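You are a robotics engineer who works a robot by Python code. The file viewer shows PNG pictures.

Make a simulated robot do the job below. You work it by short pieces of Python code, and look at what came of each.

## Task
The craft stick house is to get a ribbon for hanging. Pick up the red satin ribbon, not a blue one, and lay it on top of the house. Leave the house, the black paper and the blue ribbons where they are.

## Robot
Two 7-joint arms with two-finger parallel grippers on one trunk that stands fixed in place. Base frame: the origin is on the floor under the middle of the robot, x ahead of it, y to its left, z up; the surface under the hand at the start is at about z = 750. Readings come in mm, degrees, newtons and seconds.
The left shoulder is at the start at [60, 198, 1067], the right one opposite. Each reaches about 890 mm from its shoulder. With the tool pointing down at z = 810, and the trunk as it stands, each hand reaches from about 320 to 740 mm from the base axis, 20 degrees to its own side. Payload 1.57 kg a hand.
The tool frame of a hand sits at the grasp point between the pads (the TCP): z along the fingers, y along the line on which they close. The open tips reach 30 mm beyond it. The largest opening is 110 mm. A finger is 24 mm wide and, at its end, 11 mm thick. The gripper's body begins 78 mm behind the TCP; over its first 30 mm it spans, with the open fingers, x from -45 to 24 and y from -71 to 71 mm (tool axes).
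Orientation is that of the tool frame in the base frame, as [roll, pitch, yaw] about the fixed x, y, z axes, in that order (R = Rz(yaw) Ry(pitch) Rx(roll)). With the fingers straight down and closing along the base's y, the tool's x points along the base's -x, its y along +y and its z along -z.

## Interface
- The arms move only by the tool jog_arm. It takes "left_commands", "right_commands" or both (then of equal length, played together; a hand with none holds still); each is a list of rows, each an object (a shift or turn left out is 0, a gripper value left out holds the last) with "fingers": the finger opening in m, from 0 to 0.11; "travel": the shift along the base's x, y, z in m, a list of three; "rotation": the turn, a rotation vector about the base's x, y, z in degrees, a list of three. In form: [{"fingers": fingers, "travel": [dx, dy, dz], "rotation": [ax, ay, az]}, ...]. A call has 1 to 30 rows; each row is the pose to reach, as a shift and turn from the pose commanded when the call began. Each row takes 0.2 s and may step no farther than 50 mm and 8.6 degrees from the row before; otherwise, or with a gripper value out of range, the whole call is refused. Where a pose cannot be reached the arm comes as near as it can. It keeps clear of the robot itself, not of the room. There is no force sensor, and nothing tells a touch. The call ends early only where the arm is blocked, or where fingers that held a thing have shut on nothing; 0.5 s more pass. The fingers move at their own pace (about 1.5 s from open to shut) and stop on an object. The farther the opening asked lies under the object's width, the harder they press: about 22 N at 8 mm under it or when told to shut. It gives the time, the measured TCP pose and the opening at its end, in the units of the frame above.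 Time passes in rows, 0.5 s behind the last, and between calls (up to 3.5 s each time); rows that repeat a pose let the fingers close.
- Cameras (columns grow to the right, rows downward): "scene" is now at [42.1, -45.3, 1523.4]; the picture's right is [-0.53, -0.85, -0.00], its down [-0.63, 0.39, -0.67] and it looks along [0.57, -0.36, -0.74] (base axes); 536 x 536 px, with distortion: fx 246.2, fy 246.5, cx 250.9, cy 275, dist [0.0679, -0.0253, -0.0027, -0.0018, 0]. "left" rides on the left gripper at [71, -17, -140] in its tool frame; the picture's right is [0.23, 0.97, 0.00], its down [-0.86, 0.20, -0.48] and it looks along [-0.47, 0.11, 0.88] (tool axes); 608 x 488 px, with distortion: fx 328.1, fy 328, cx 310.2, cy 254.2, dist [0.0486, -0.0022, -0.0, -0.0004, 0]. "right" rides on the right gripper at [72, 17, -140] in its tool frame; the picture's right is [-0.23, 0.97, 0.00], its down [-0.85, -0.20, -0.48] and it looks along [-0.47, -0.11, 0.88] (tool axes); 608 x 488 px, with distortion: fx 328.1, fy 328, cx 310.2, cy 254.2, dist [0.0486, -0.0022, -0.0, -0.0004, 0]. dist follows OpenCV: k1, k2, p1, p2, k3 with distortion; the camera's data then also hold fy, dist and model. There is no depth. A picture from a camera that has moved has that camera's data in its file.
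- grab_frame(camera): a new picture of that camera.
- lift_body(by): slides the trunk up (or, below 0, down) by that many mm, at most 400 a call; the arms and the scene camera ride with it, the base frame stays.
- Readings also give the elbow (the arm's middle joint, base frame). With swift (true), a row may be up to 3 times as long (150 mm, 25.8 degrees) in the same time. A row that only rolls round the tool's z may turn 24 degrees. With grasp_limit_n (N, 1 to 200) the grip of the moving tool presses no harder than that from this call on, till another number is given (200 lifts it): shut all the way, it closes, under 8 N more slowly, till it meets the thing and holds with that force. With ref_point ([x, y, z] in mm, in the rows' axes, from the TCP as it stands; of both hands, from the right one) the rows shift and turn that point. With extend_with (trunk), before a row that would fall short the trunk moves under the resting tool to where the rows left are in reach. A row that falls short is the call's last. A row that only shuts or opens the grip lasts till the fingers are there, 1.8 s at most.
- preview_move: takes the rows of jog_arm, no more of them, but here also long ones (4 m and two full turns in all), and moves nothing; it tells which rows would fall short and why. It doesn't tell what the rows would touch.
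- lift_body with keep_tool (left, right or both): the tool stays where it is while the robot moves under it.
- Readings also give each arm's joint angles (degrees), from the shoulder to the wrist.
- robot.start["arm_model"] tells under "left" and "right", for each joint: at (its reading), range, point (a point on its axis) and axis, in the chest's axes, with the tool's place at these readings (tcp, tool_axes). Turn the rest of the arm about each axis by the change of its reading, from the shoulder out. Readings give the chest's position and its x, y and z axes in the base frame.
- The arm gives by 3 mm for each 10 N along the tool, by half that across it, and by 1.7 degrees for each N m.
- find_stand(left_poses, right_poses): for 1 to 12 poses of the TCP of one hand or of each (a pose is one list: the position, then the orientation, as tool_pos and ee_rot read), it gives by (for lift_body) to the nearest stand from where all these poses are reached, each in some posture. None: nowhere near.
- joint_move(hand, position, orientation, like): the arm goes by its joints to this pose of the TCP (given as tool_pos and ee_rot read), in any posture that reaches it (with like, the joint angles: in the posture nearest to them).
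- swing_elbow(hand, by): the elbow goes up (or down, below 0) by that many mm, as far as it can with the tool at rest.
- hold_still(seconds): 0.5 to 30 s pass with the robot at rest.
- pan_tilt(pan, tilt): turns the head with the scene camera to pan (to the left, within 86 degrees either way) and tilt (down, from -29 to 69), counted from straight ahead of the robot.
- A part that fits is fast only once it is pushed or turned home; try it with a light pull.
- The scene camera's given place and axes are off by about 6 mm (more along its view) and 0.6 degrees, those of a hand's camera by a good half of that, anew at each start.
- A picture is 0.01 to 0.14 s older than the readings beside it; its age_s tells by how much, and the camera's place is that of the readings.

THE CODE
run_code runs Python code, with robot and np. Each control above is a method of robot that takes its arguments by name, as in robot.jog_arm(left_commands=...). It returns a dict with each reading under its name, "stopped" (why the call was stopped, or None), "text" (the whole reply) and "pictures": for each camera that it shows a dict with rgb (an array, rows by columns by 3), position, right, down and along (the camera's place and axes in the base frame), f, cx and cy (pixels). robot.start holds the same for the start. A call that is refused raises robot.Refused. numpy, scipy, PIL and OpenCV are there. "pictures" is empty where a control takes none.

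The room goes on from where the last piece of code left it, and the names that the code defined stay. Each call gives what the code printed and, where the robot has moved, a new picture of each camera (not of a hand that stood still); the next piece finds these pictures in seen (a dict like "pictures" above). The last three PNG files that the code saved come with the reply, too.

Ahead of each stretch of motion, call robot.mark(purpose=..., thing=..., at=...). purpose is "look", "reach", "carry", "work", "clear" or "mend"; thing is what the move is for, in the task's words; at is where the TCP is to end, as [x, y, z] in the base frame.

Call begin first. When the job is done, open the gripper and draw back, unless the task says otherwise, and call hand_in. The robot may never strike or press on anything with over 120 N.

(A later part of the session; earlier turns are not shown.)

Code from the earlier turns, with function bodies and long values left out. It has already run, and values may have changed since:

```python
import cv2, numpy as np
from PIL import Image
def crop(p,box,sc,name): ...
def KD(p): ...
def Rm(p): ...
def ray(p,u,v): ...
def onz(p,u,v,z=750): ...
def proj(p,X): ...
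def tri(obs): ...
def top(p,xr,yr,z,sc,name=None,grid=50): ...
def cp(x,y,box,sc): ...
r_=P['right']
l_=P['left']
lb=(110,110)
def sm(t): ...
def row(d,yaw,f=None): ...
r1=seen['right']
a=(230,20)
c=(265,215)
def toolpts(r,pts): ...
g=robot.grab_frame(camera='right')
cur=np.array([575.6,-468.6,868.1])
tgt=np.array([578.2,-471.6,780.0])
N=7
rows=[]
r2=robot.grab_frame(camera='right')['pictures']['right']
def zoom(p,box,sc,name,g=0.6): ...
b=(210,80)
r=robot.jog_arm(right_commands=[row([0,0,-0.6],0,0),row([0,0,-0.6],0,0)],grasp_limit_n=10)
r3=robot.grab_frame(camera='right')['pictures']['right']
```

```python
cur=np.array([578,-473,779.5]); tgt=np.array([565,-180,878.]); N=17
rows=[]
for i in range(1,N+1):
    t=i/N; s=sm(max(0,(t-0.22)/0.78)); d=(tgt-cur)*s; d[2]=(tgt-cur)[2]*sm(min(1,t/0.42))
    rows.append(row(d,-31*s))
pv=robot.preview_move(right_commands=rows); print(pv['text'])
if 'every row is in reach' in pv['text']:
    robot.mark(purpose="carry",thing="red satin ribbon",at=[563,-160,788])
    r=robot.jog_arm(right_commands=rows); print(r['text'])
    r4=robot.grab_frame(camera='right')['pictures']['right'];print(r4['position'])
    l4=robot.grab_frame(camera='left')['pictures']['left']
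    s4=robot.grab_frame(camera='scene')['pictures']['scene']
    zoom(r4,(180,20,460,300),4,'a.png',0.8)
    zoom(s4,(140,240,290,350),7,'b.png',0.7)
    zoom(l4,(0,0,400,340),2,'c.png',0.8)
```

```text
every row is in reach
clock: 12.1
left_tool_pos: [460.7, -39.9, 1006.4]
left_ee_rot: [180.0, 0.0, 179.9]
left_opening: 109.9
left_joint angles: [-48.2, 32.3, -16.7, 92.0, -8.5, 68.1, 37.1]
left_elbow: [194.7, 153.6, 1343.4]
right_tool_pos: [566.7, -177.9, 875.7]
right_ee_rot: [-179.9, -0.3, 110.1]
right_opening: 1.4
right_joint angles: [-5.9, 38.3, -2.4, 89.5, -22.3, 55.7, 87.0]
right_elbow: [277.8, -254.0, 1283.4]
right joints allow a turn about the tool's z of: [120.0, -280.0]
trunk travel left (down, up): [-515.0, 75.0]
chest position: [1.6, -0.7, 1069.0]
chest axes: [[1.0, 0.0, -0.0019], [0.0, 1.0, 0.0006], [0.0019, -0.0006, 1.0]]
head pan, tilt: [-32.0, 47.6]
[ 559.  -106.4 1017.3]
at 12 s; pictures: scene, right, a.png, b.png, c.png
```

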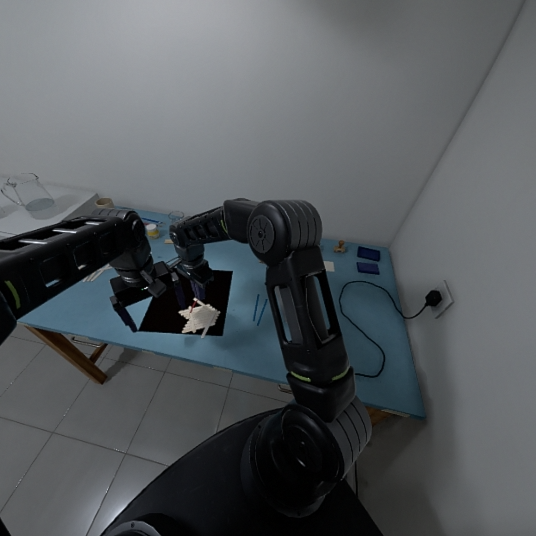

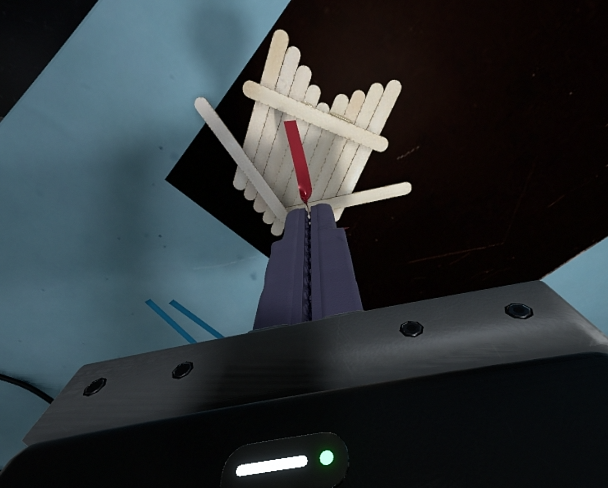

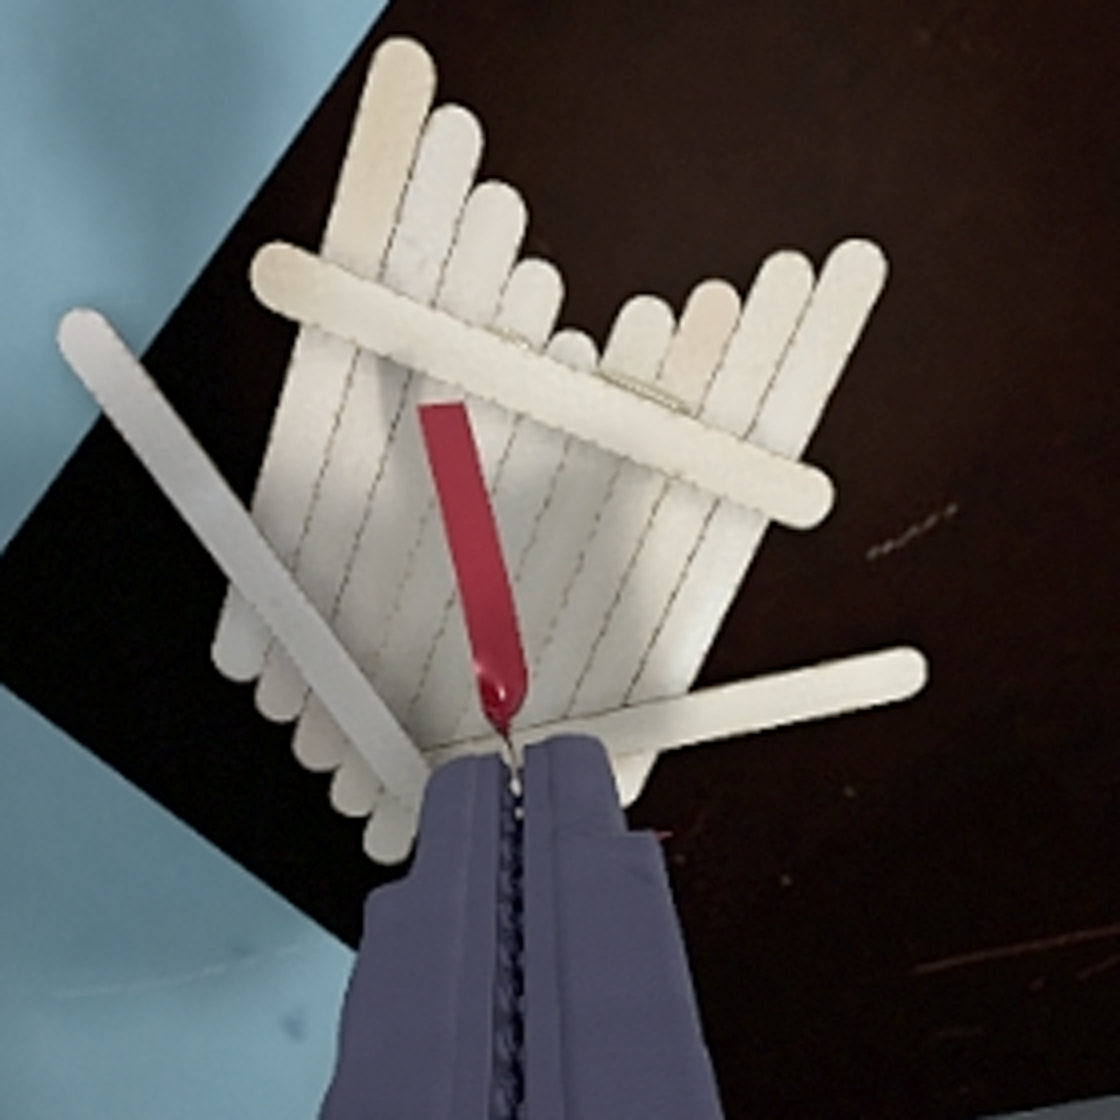

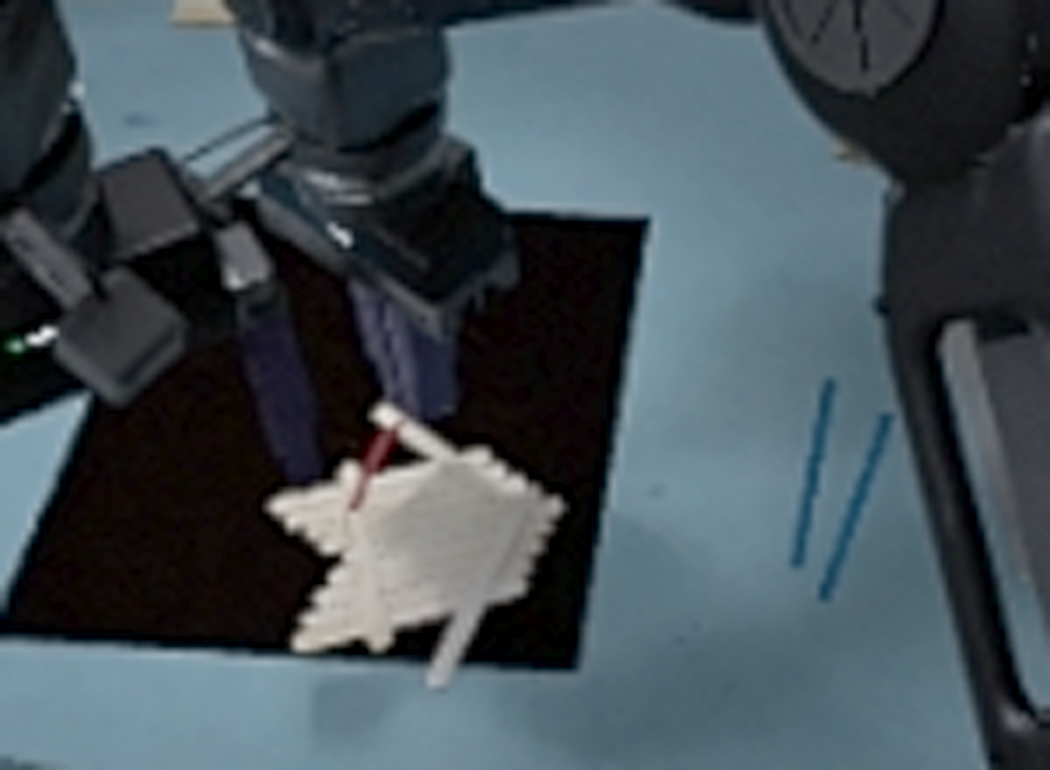

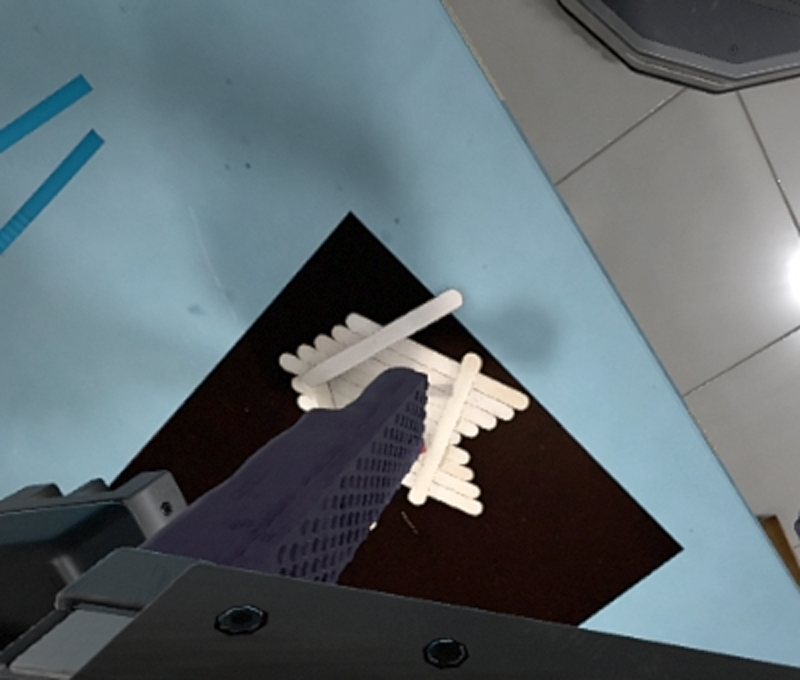

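```python
b4=(180,20)
E,res=tri([(r4,*cp(442,403,b4,4)),(s4,*cp(352,510,(140,240),7))]);print(E,res)
print(tri([(r4,*cp(442,403,b4,4)),(l4,*cp(425,450,(0,0),2))]))
top(r4,(470,670),(-270,-60),753,4.5,'a.png',grid=25)
ims=[robot.grab_frame(camera='scene')['pictures']['scene']['rgb'].astype(float) for _ in range(4)]
s5=dict(s4); s5['rgb']=np.mean(ims,0).astype(np.uint8)
zoom(s5,(175,275,235,330),16,'b.png',0.55)
print((proj(s4,toolpts(r,[[0,0,30],[12,0,30],[-12,0,30],[-60,0,30],[-55,0,50],[-40,0,70],[-15,0,80],[55,0,50]]))-[175,275])*16)
```

```text
[ 550.4 -124.   822.1] [5.2, 5.2]
(array([ 550.7, -127.4,  820.4]), [2.0, 2.0])
[[447.36587643 357.8614856 ]
 [406.51967012 393.36282309]
 [487.55039479 322.92249696]
 [642.02673812 188.49054935]
 [635.87076934 258.76017863]
 [599.19858726 354.63659613]
 [526.41990414 451.31723541]
 [271.09793293 580.59619373]]
at 12 s; pictures: a.png, b.png
```

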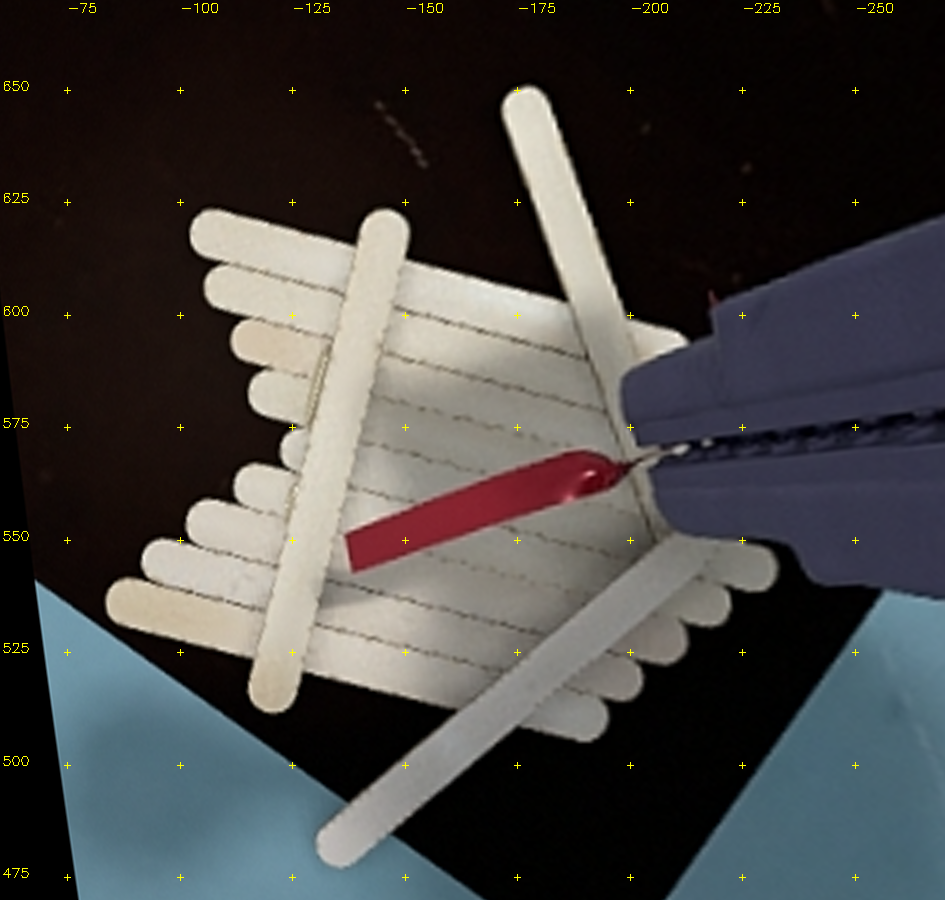

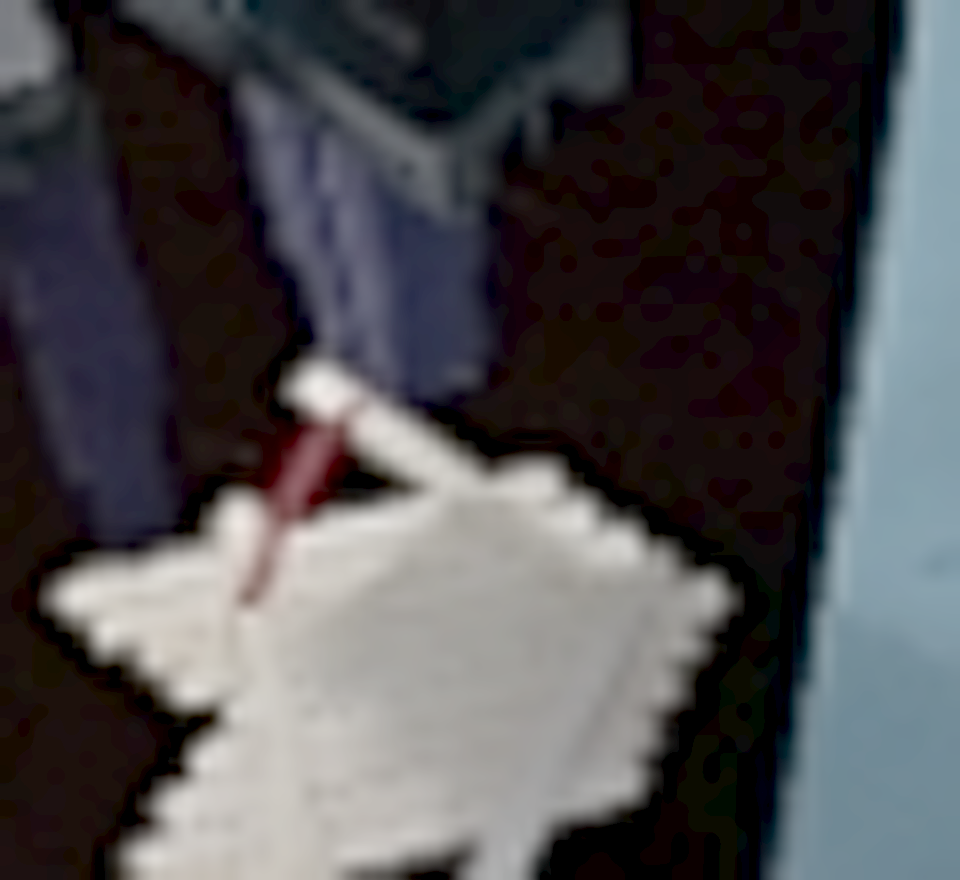

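```python
ims=[robot.grab_frame(camera='right')['pictures']['right']['rgb'].astype(float) for _ in range(4)]
r5=dict(r4); r5['rgb']=np.mean(ims,0).astype(np.uint8)
zoom(r5,(280,180,380,270),10,'a.png',0.7)
for z in (790,800,810,820):
    X=onz(r4,346,228.5,z); print(X.round(1),np.linalg.norm(X-toolpts(r,[[0,0,28]])[0]).round(1),((proj(s4,X)-[175,275])*16).round())
for nm,pr,pl in [('corner1',(405,38),(772,458)),('corner2',(872,242),(657,724)),('cross1',(252,270),(634,334)),('cross2',(833,506),(488,712)),('roof',(70,314),(605,188)),('apex',(383,864),(150,346))]:
    print(nm,tri([(r4,*cp(*pr,b4,4)),(l_,*cp(*pl,lb,5))]))
print('paper',tri([(r4,165,179.5),(l_,175,105.5)]))
print('blue',tri([(r4,172,302),(l_,49,67.5)]),tri([(r4,172,302),(r_,*cp(695,209,c,8))]))
```

```text
[ 598.  -202.7  790. ] 70.3 [[524. 366.]]
[ 596.3 -198.5  800. ] 59.9 [[505. 352.]]
[ 594.5 -194.3  810. ] 49.7 [[485. 339.]]
[ 592.8 -190.   820. ] 40.1 [[465. 325.]]
corner1 (array([536.9, -82.3, 755.2]), [1.3, 1.3])
corner2 (array([ 621. , -100.9,  751. ]), [1.3, 1.3])
cross1 (array([ 513.1, -118.7,  758.1]), [1.1, 1.1])
cross2 (array([ 622.5, -143.9,  760. ]), [1.2, 1.2])
roof (array([ 481.5, -129.5,  757.7]), [1.5, 1.5])
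apex (array([ 543.6, -229.5,  757.3]), [1.3, 1.3])
paper (array([ 453.2, -191.8,  756.4]), [1.5, 1.5])
blue (array([ 449.4, -313.5,  755.9]), [1.6, 1.6]) (array([ 446.1, -318.9,  749.8]), [1.5, 1.5])
at 12 s; pictures: a.png
```

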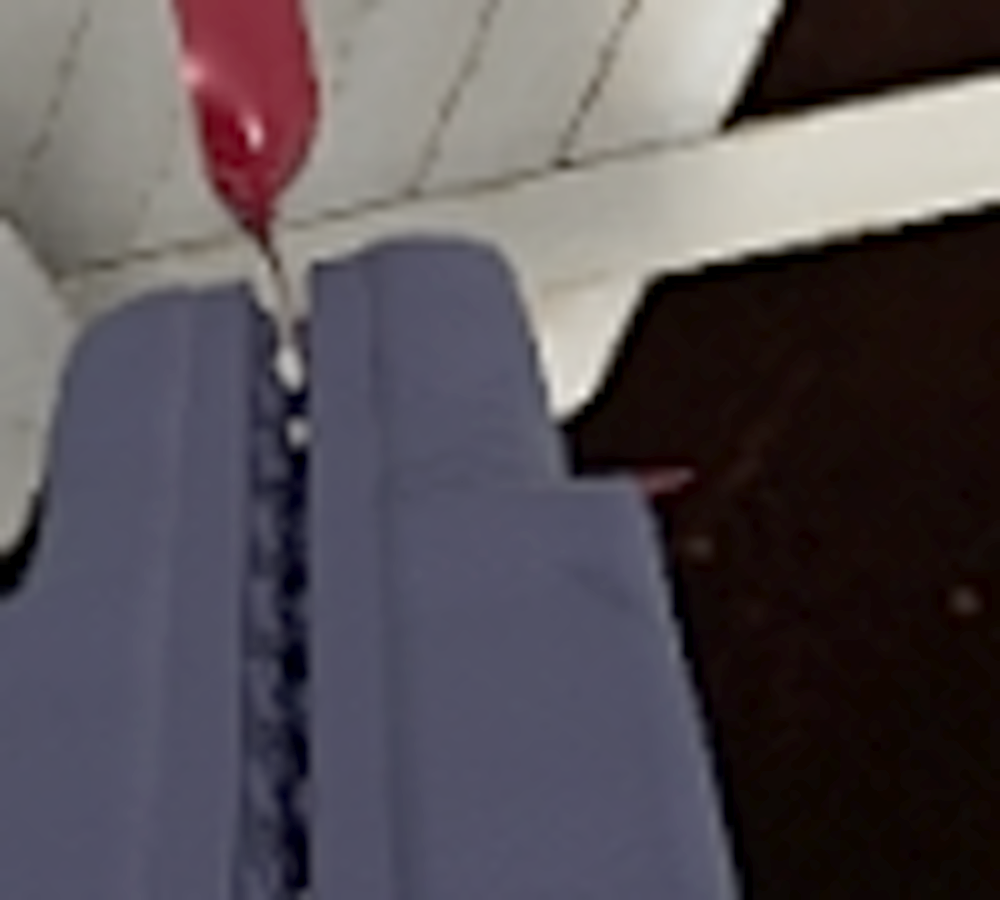

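```python
from scipy.interpolate import PchipInterpolator as PI
cur=np.array([566,-178,877.])
W=np.array([cur,[560,-181,852],[557.5,-181,830],[557.5,-168,815],[558,-159,800],[558,-156.5,786.5]])
L=np.r_[0,np.cumsum(np.linalg.norm(np.diff(W,axis=0),axis=1))]; f=PI(L/L[-1],W)
N=12
rows=[row(f(sm((i/N)**0.8))-cur,-3*sm(i/N)) for i in range(1,N+1)]
pv=robot.preview_move(right_commands=rows); print(pv['text'])
if 'every row is in reach' in pv['text']:
    robot.mark(purpose="carry",thing="red satin ribbon",at=[558,-156.5,786.5])
    r=robot.jog_arm(right_commands=rows); print(r['text'])
    r6=robot.grab_frame(camera='right')['pictures']['right'];print(r6['position'])
    l6=robot.grab_frame(camera='left')['pictures']['left']
    s6=robot.grab_frame(camera='scene')['pictures']['scene']
    zoom(r6,(170,40,470,330),4,'a.png',0.8)
    zoom(s6,(165,280,245,345),12,'b.png',0.7)
    zoom(l6,(110,120,290,280),5,'c.png',0.8)
```

```text
every row is in reach
clock: 15.4
left_tool_pos: [460.7, -39.9, 1006.4]
left_ee_rot: [180.0, 0.0, 179.9]
left_opening: 109.9
left_joint angles: [-48.2, 32.3, -16.7, 92.1, -8.5, 68.1, 37.1]
left_elbow: [194.7, 153.6, 1343.4]
right_tool_pos: [557.7, -157.6, 786.3]
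right_ee_rot: [-179.8, 0.0, 106.8]
right_opening: 1.4
right_joint angles: [-7.2, 47.6, -5.6, 92.1, -23.3, 44.1, 94.0]
right_elbow: [311.1, -234.7, 1249.8]
right joints allow a turn about the tool's z of: [100.0, -290.0]
trunk travel left (down, up): [-515.0, 75.0]
chest position: [1.6, -0.6, 1069.0]
chest axes: [[1.0, 0.0, -0.002], [0.0, 1.0, 0.0005], [0.002, -0.0005, 1.0]]
head pan, tilt: [-32.0, 47.6]
[552.6 -84.3 926.1]
at 15 s; pictures: scene, right, a.png, b.png, c.png
```

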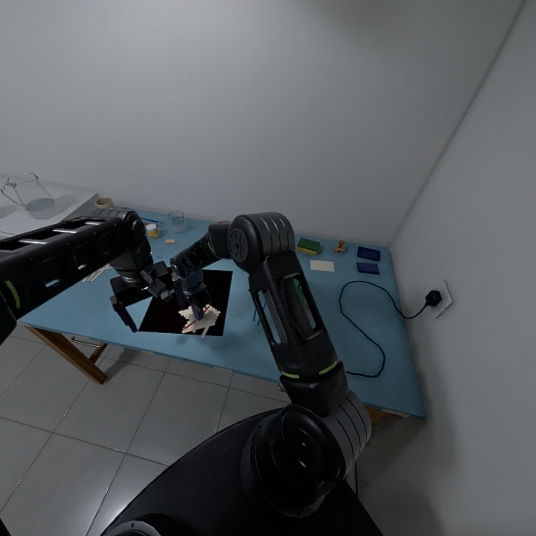

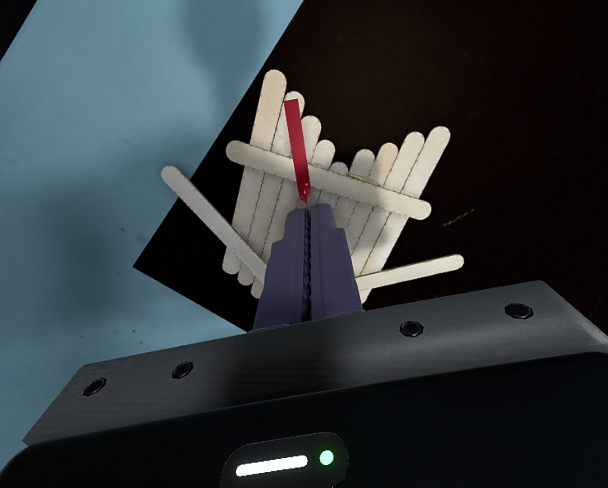

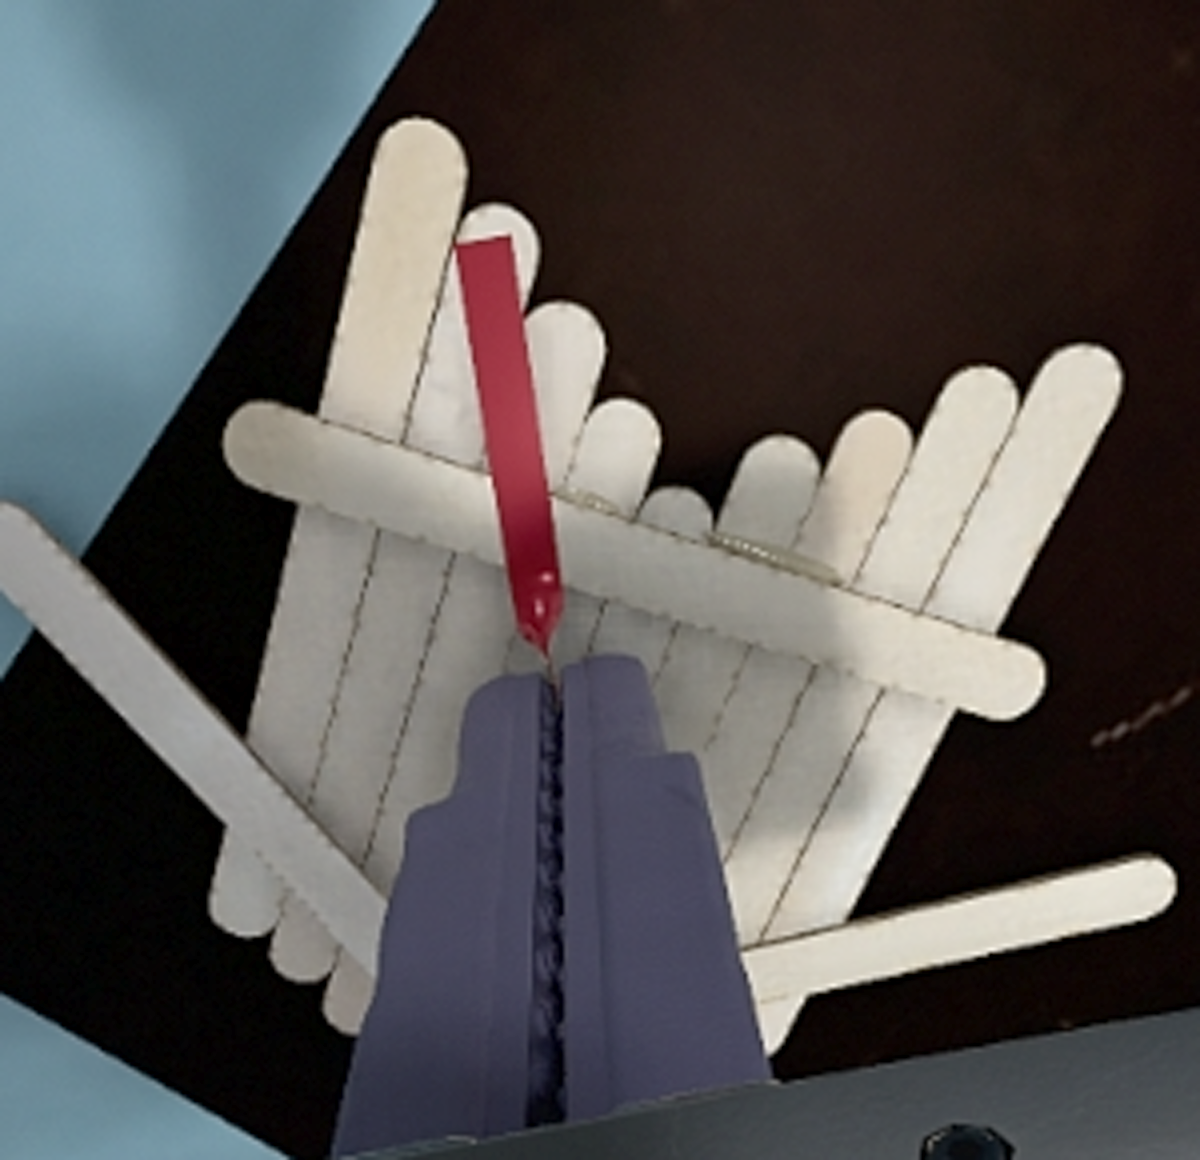

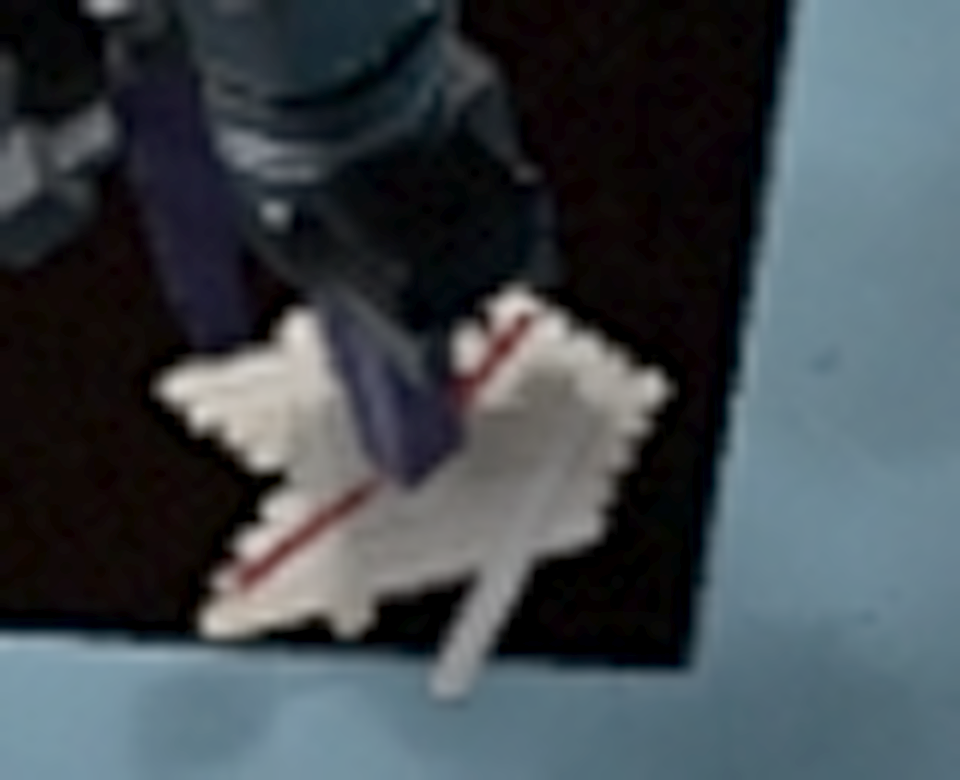

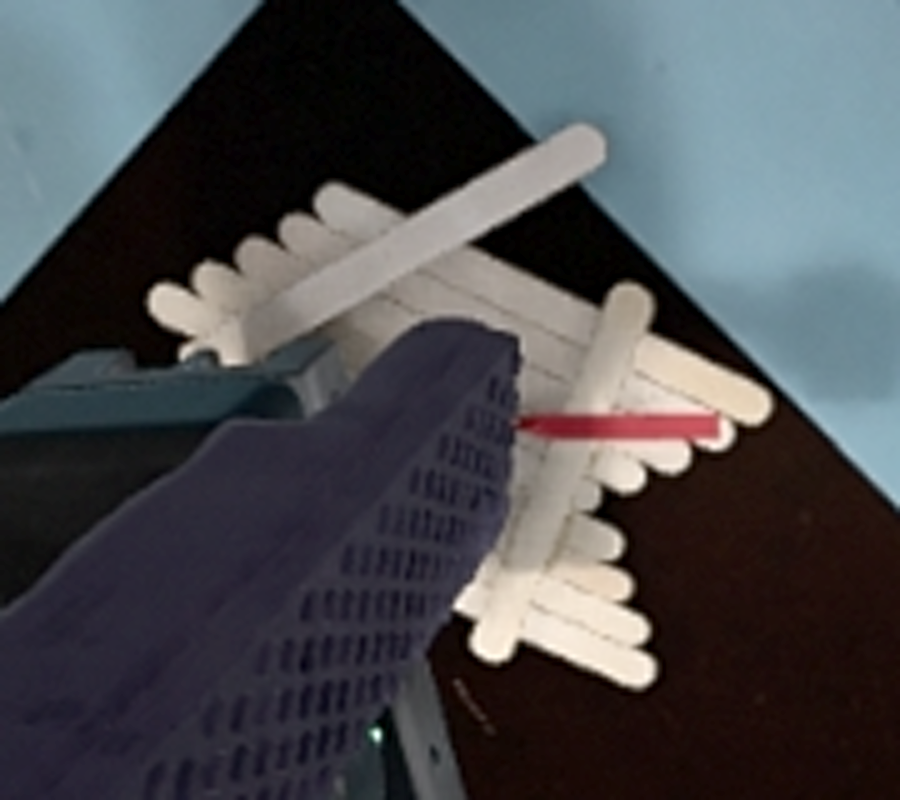

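```python
robot.mark(purpose="clear",thing="red satin ribbon",at=[560,-225,910])
cur=np.array([558,-157,786.5]); tgt=np.array([560,-225,910.]); N=8
rows=[row([0,0,0],0,28)]
for i in range(1,N+1):
    t=i/N; s=sm(max(0,(t-0.25)/0.75)); d=(tgt-cur)*s; d[2]=(tgt-cur)[2]*sm(t)
    rows.append(row(d,0,28+52*s))
r=robot.jog_arm(right_commands=rows); print(r['text'])
r7=robot.grab_frame(camera='right')['pictures']['right']
l7=robot.grab_frame(camera='left')['pictures']['left']
s7=robot.grab_frame(camera='scene')['pictures']['scene']
top(r7,(470,670),(-270,-60),753,4.5,'a.png',grid=25)
crop(s7,(130,220,350,370),5,'b.png')
Image.fromarray(np.hstack([l_['rgb'][:330,:400],l7['rgb'][:330,:400]])).resize((1600,660),Image.LANCZOS).save('c.png')
```

```text
clock: 18.3
left_tool_pos: [460.8, -40.0, 1006.3]
left_ee_rot: [180.0, 0.0, 179.9]
left_opening: 109.9
left_joint angles: [-48.2, 32.4, -16.7, 92.0, -8.5, 68.1, 37.1]
left_elbow: [194.7, 153.6, 1343.4]
right_tool_pos: [558.0, -226.1, 909.2]
right_ee_rot: [179.9, -0.1, 106.9]
right_opening: 79.7
right_joint angles: [-4.4, 32.4, -5.3, 90.7, -20.2, 58.5, 83.9]
right_elbow: [255.9, -270.0, 1298.4]
right joints allow a turn about the tool's z of: [130.0, -280.0]
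trunk travel left (down, up): [-515.0, 75.0]
chest position: [1.6, -0.8, 1069.0]
chest axes: [[1.0, 0.0, -0.0019], [0.0, 1.0, 0.0006], [0.0019, -0.0006, 1.0]]
head pan, tilt: [-32.0, 47.6]
at 18 s; pictures: scene, right, a.png, b.png, c.png
```

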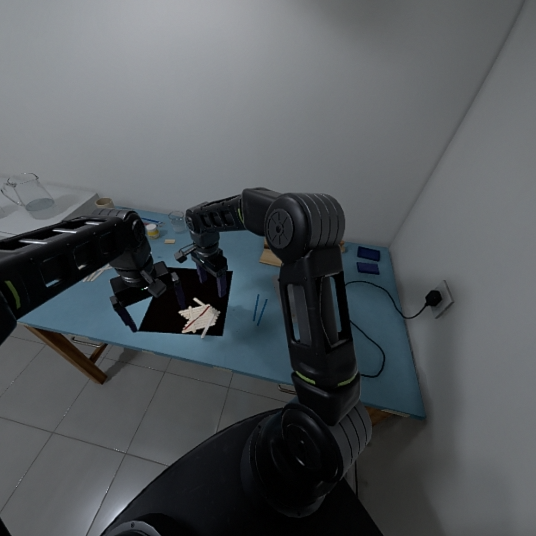

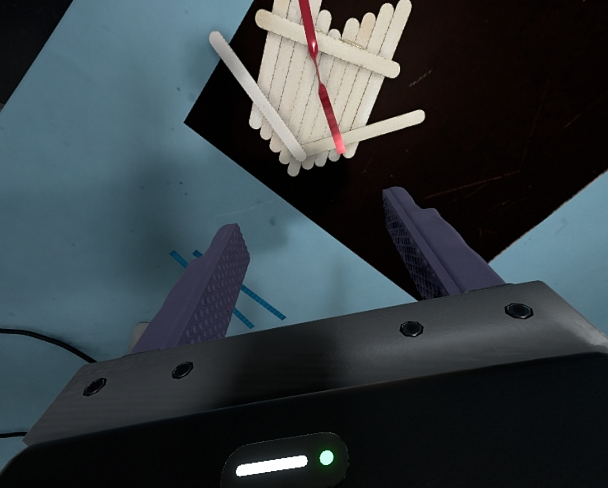

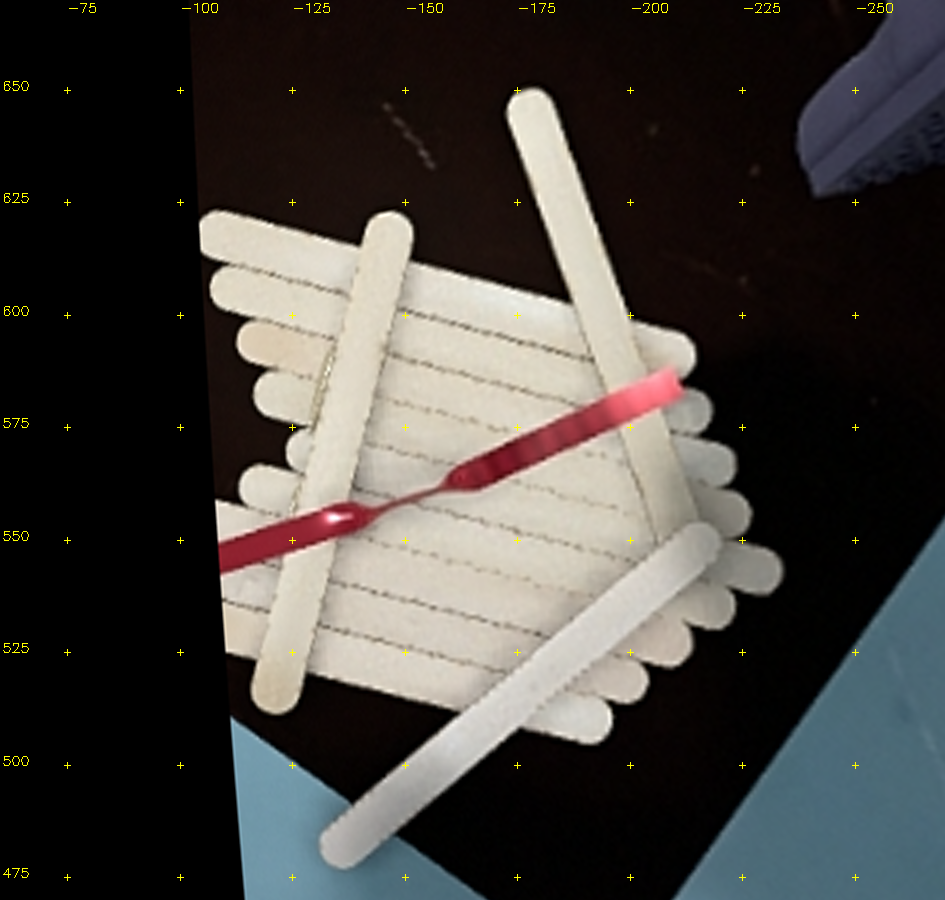

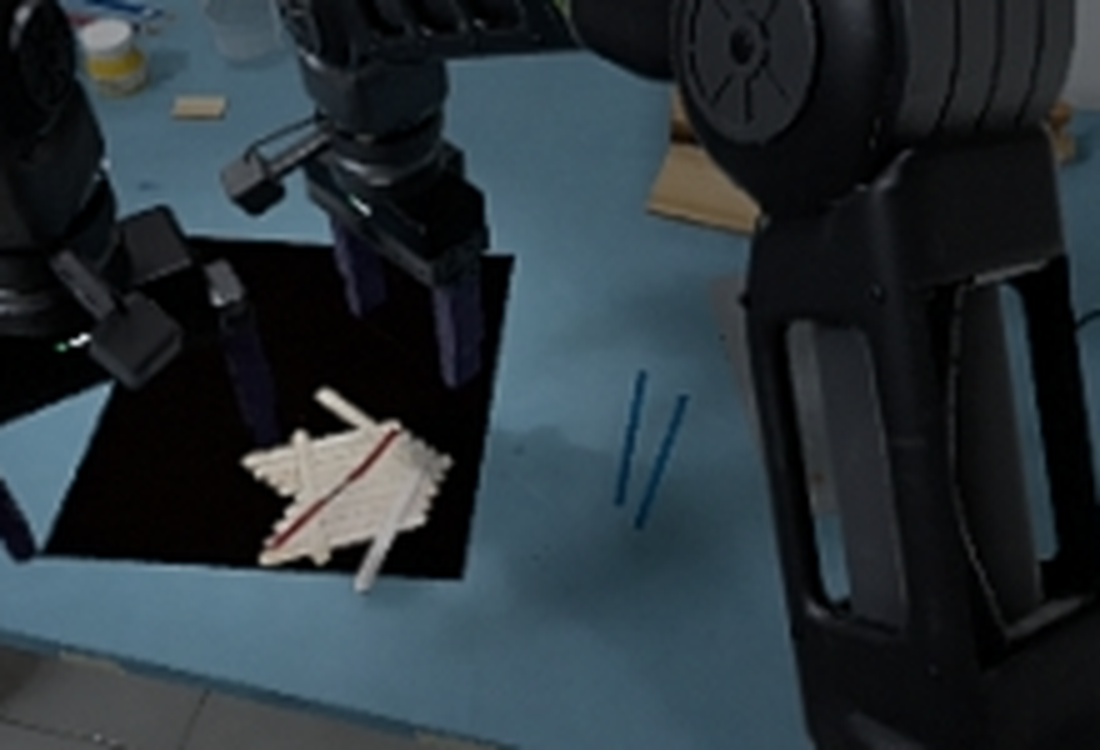

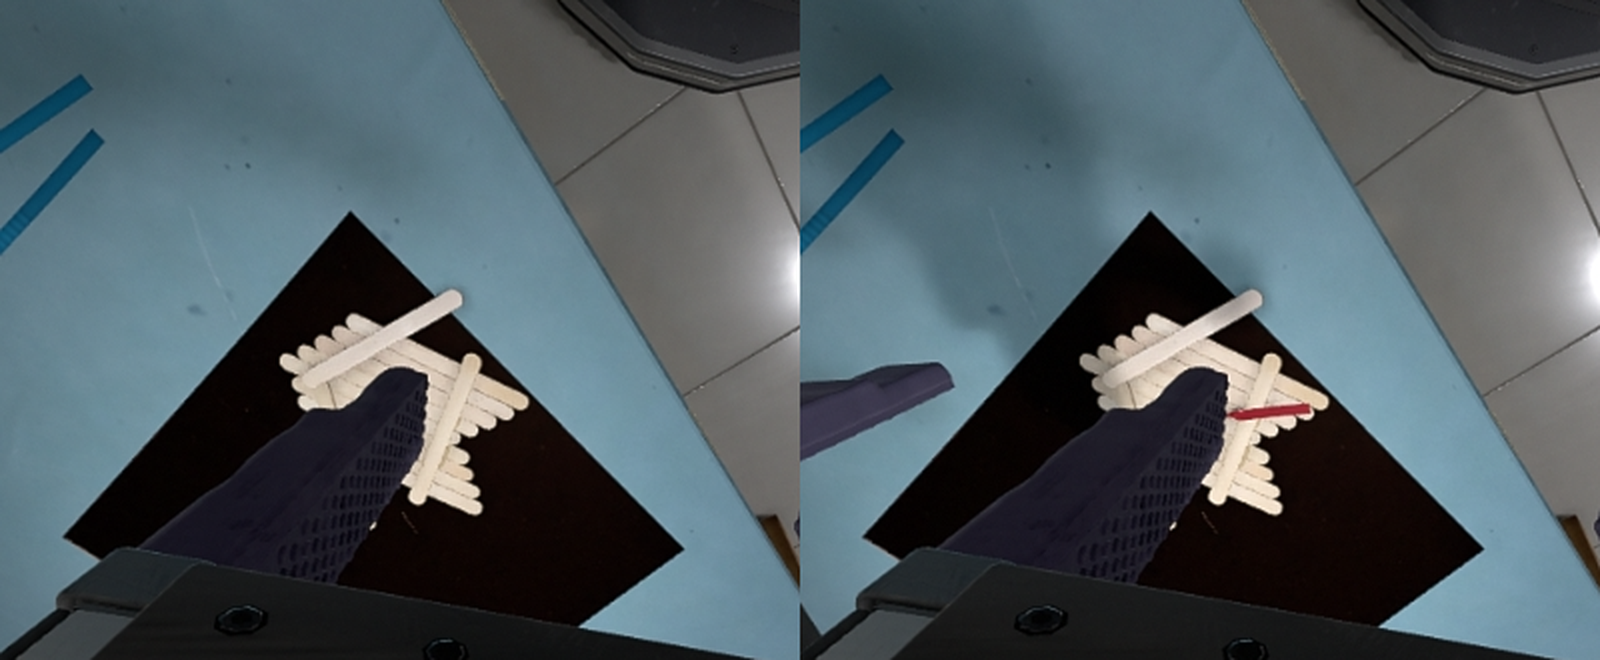

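Request:
hand_in()

```text
Handed in.
```

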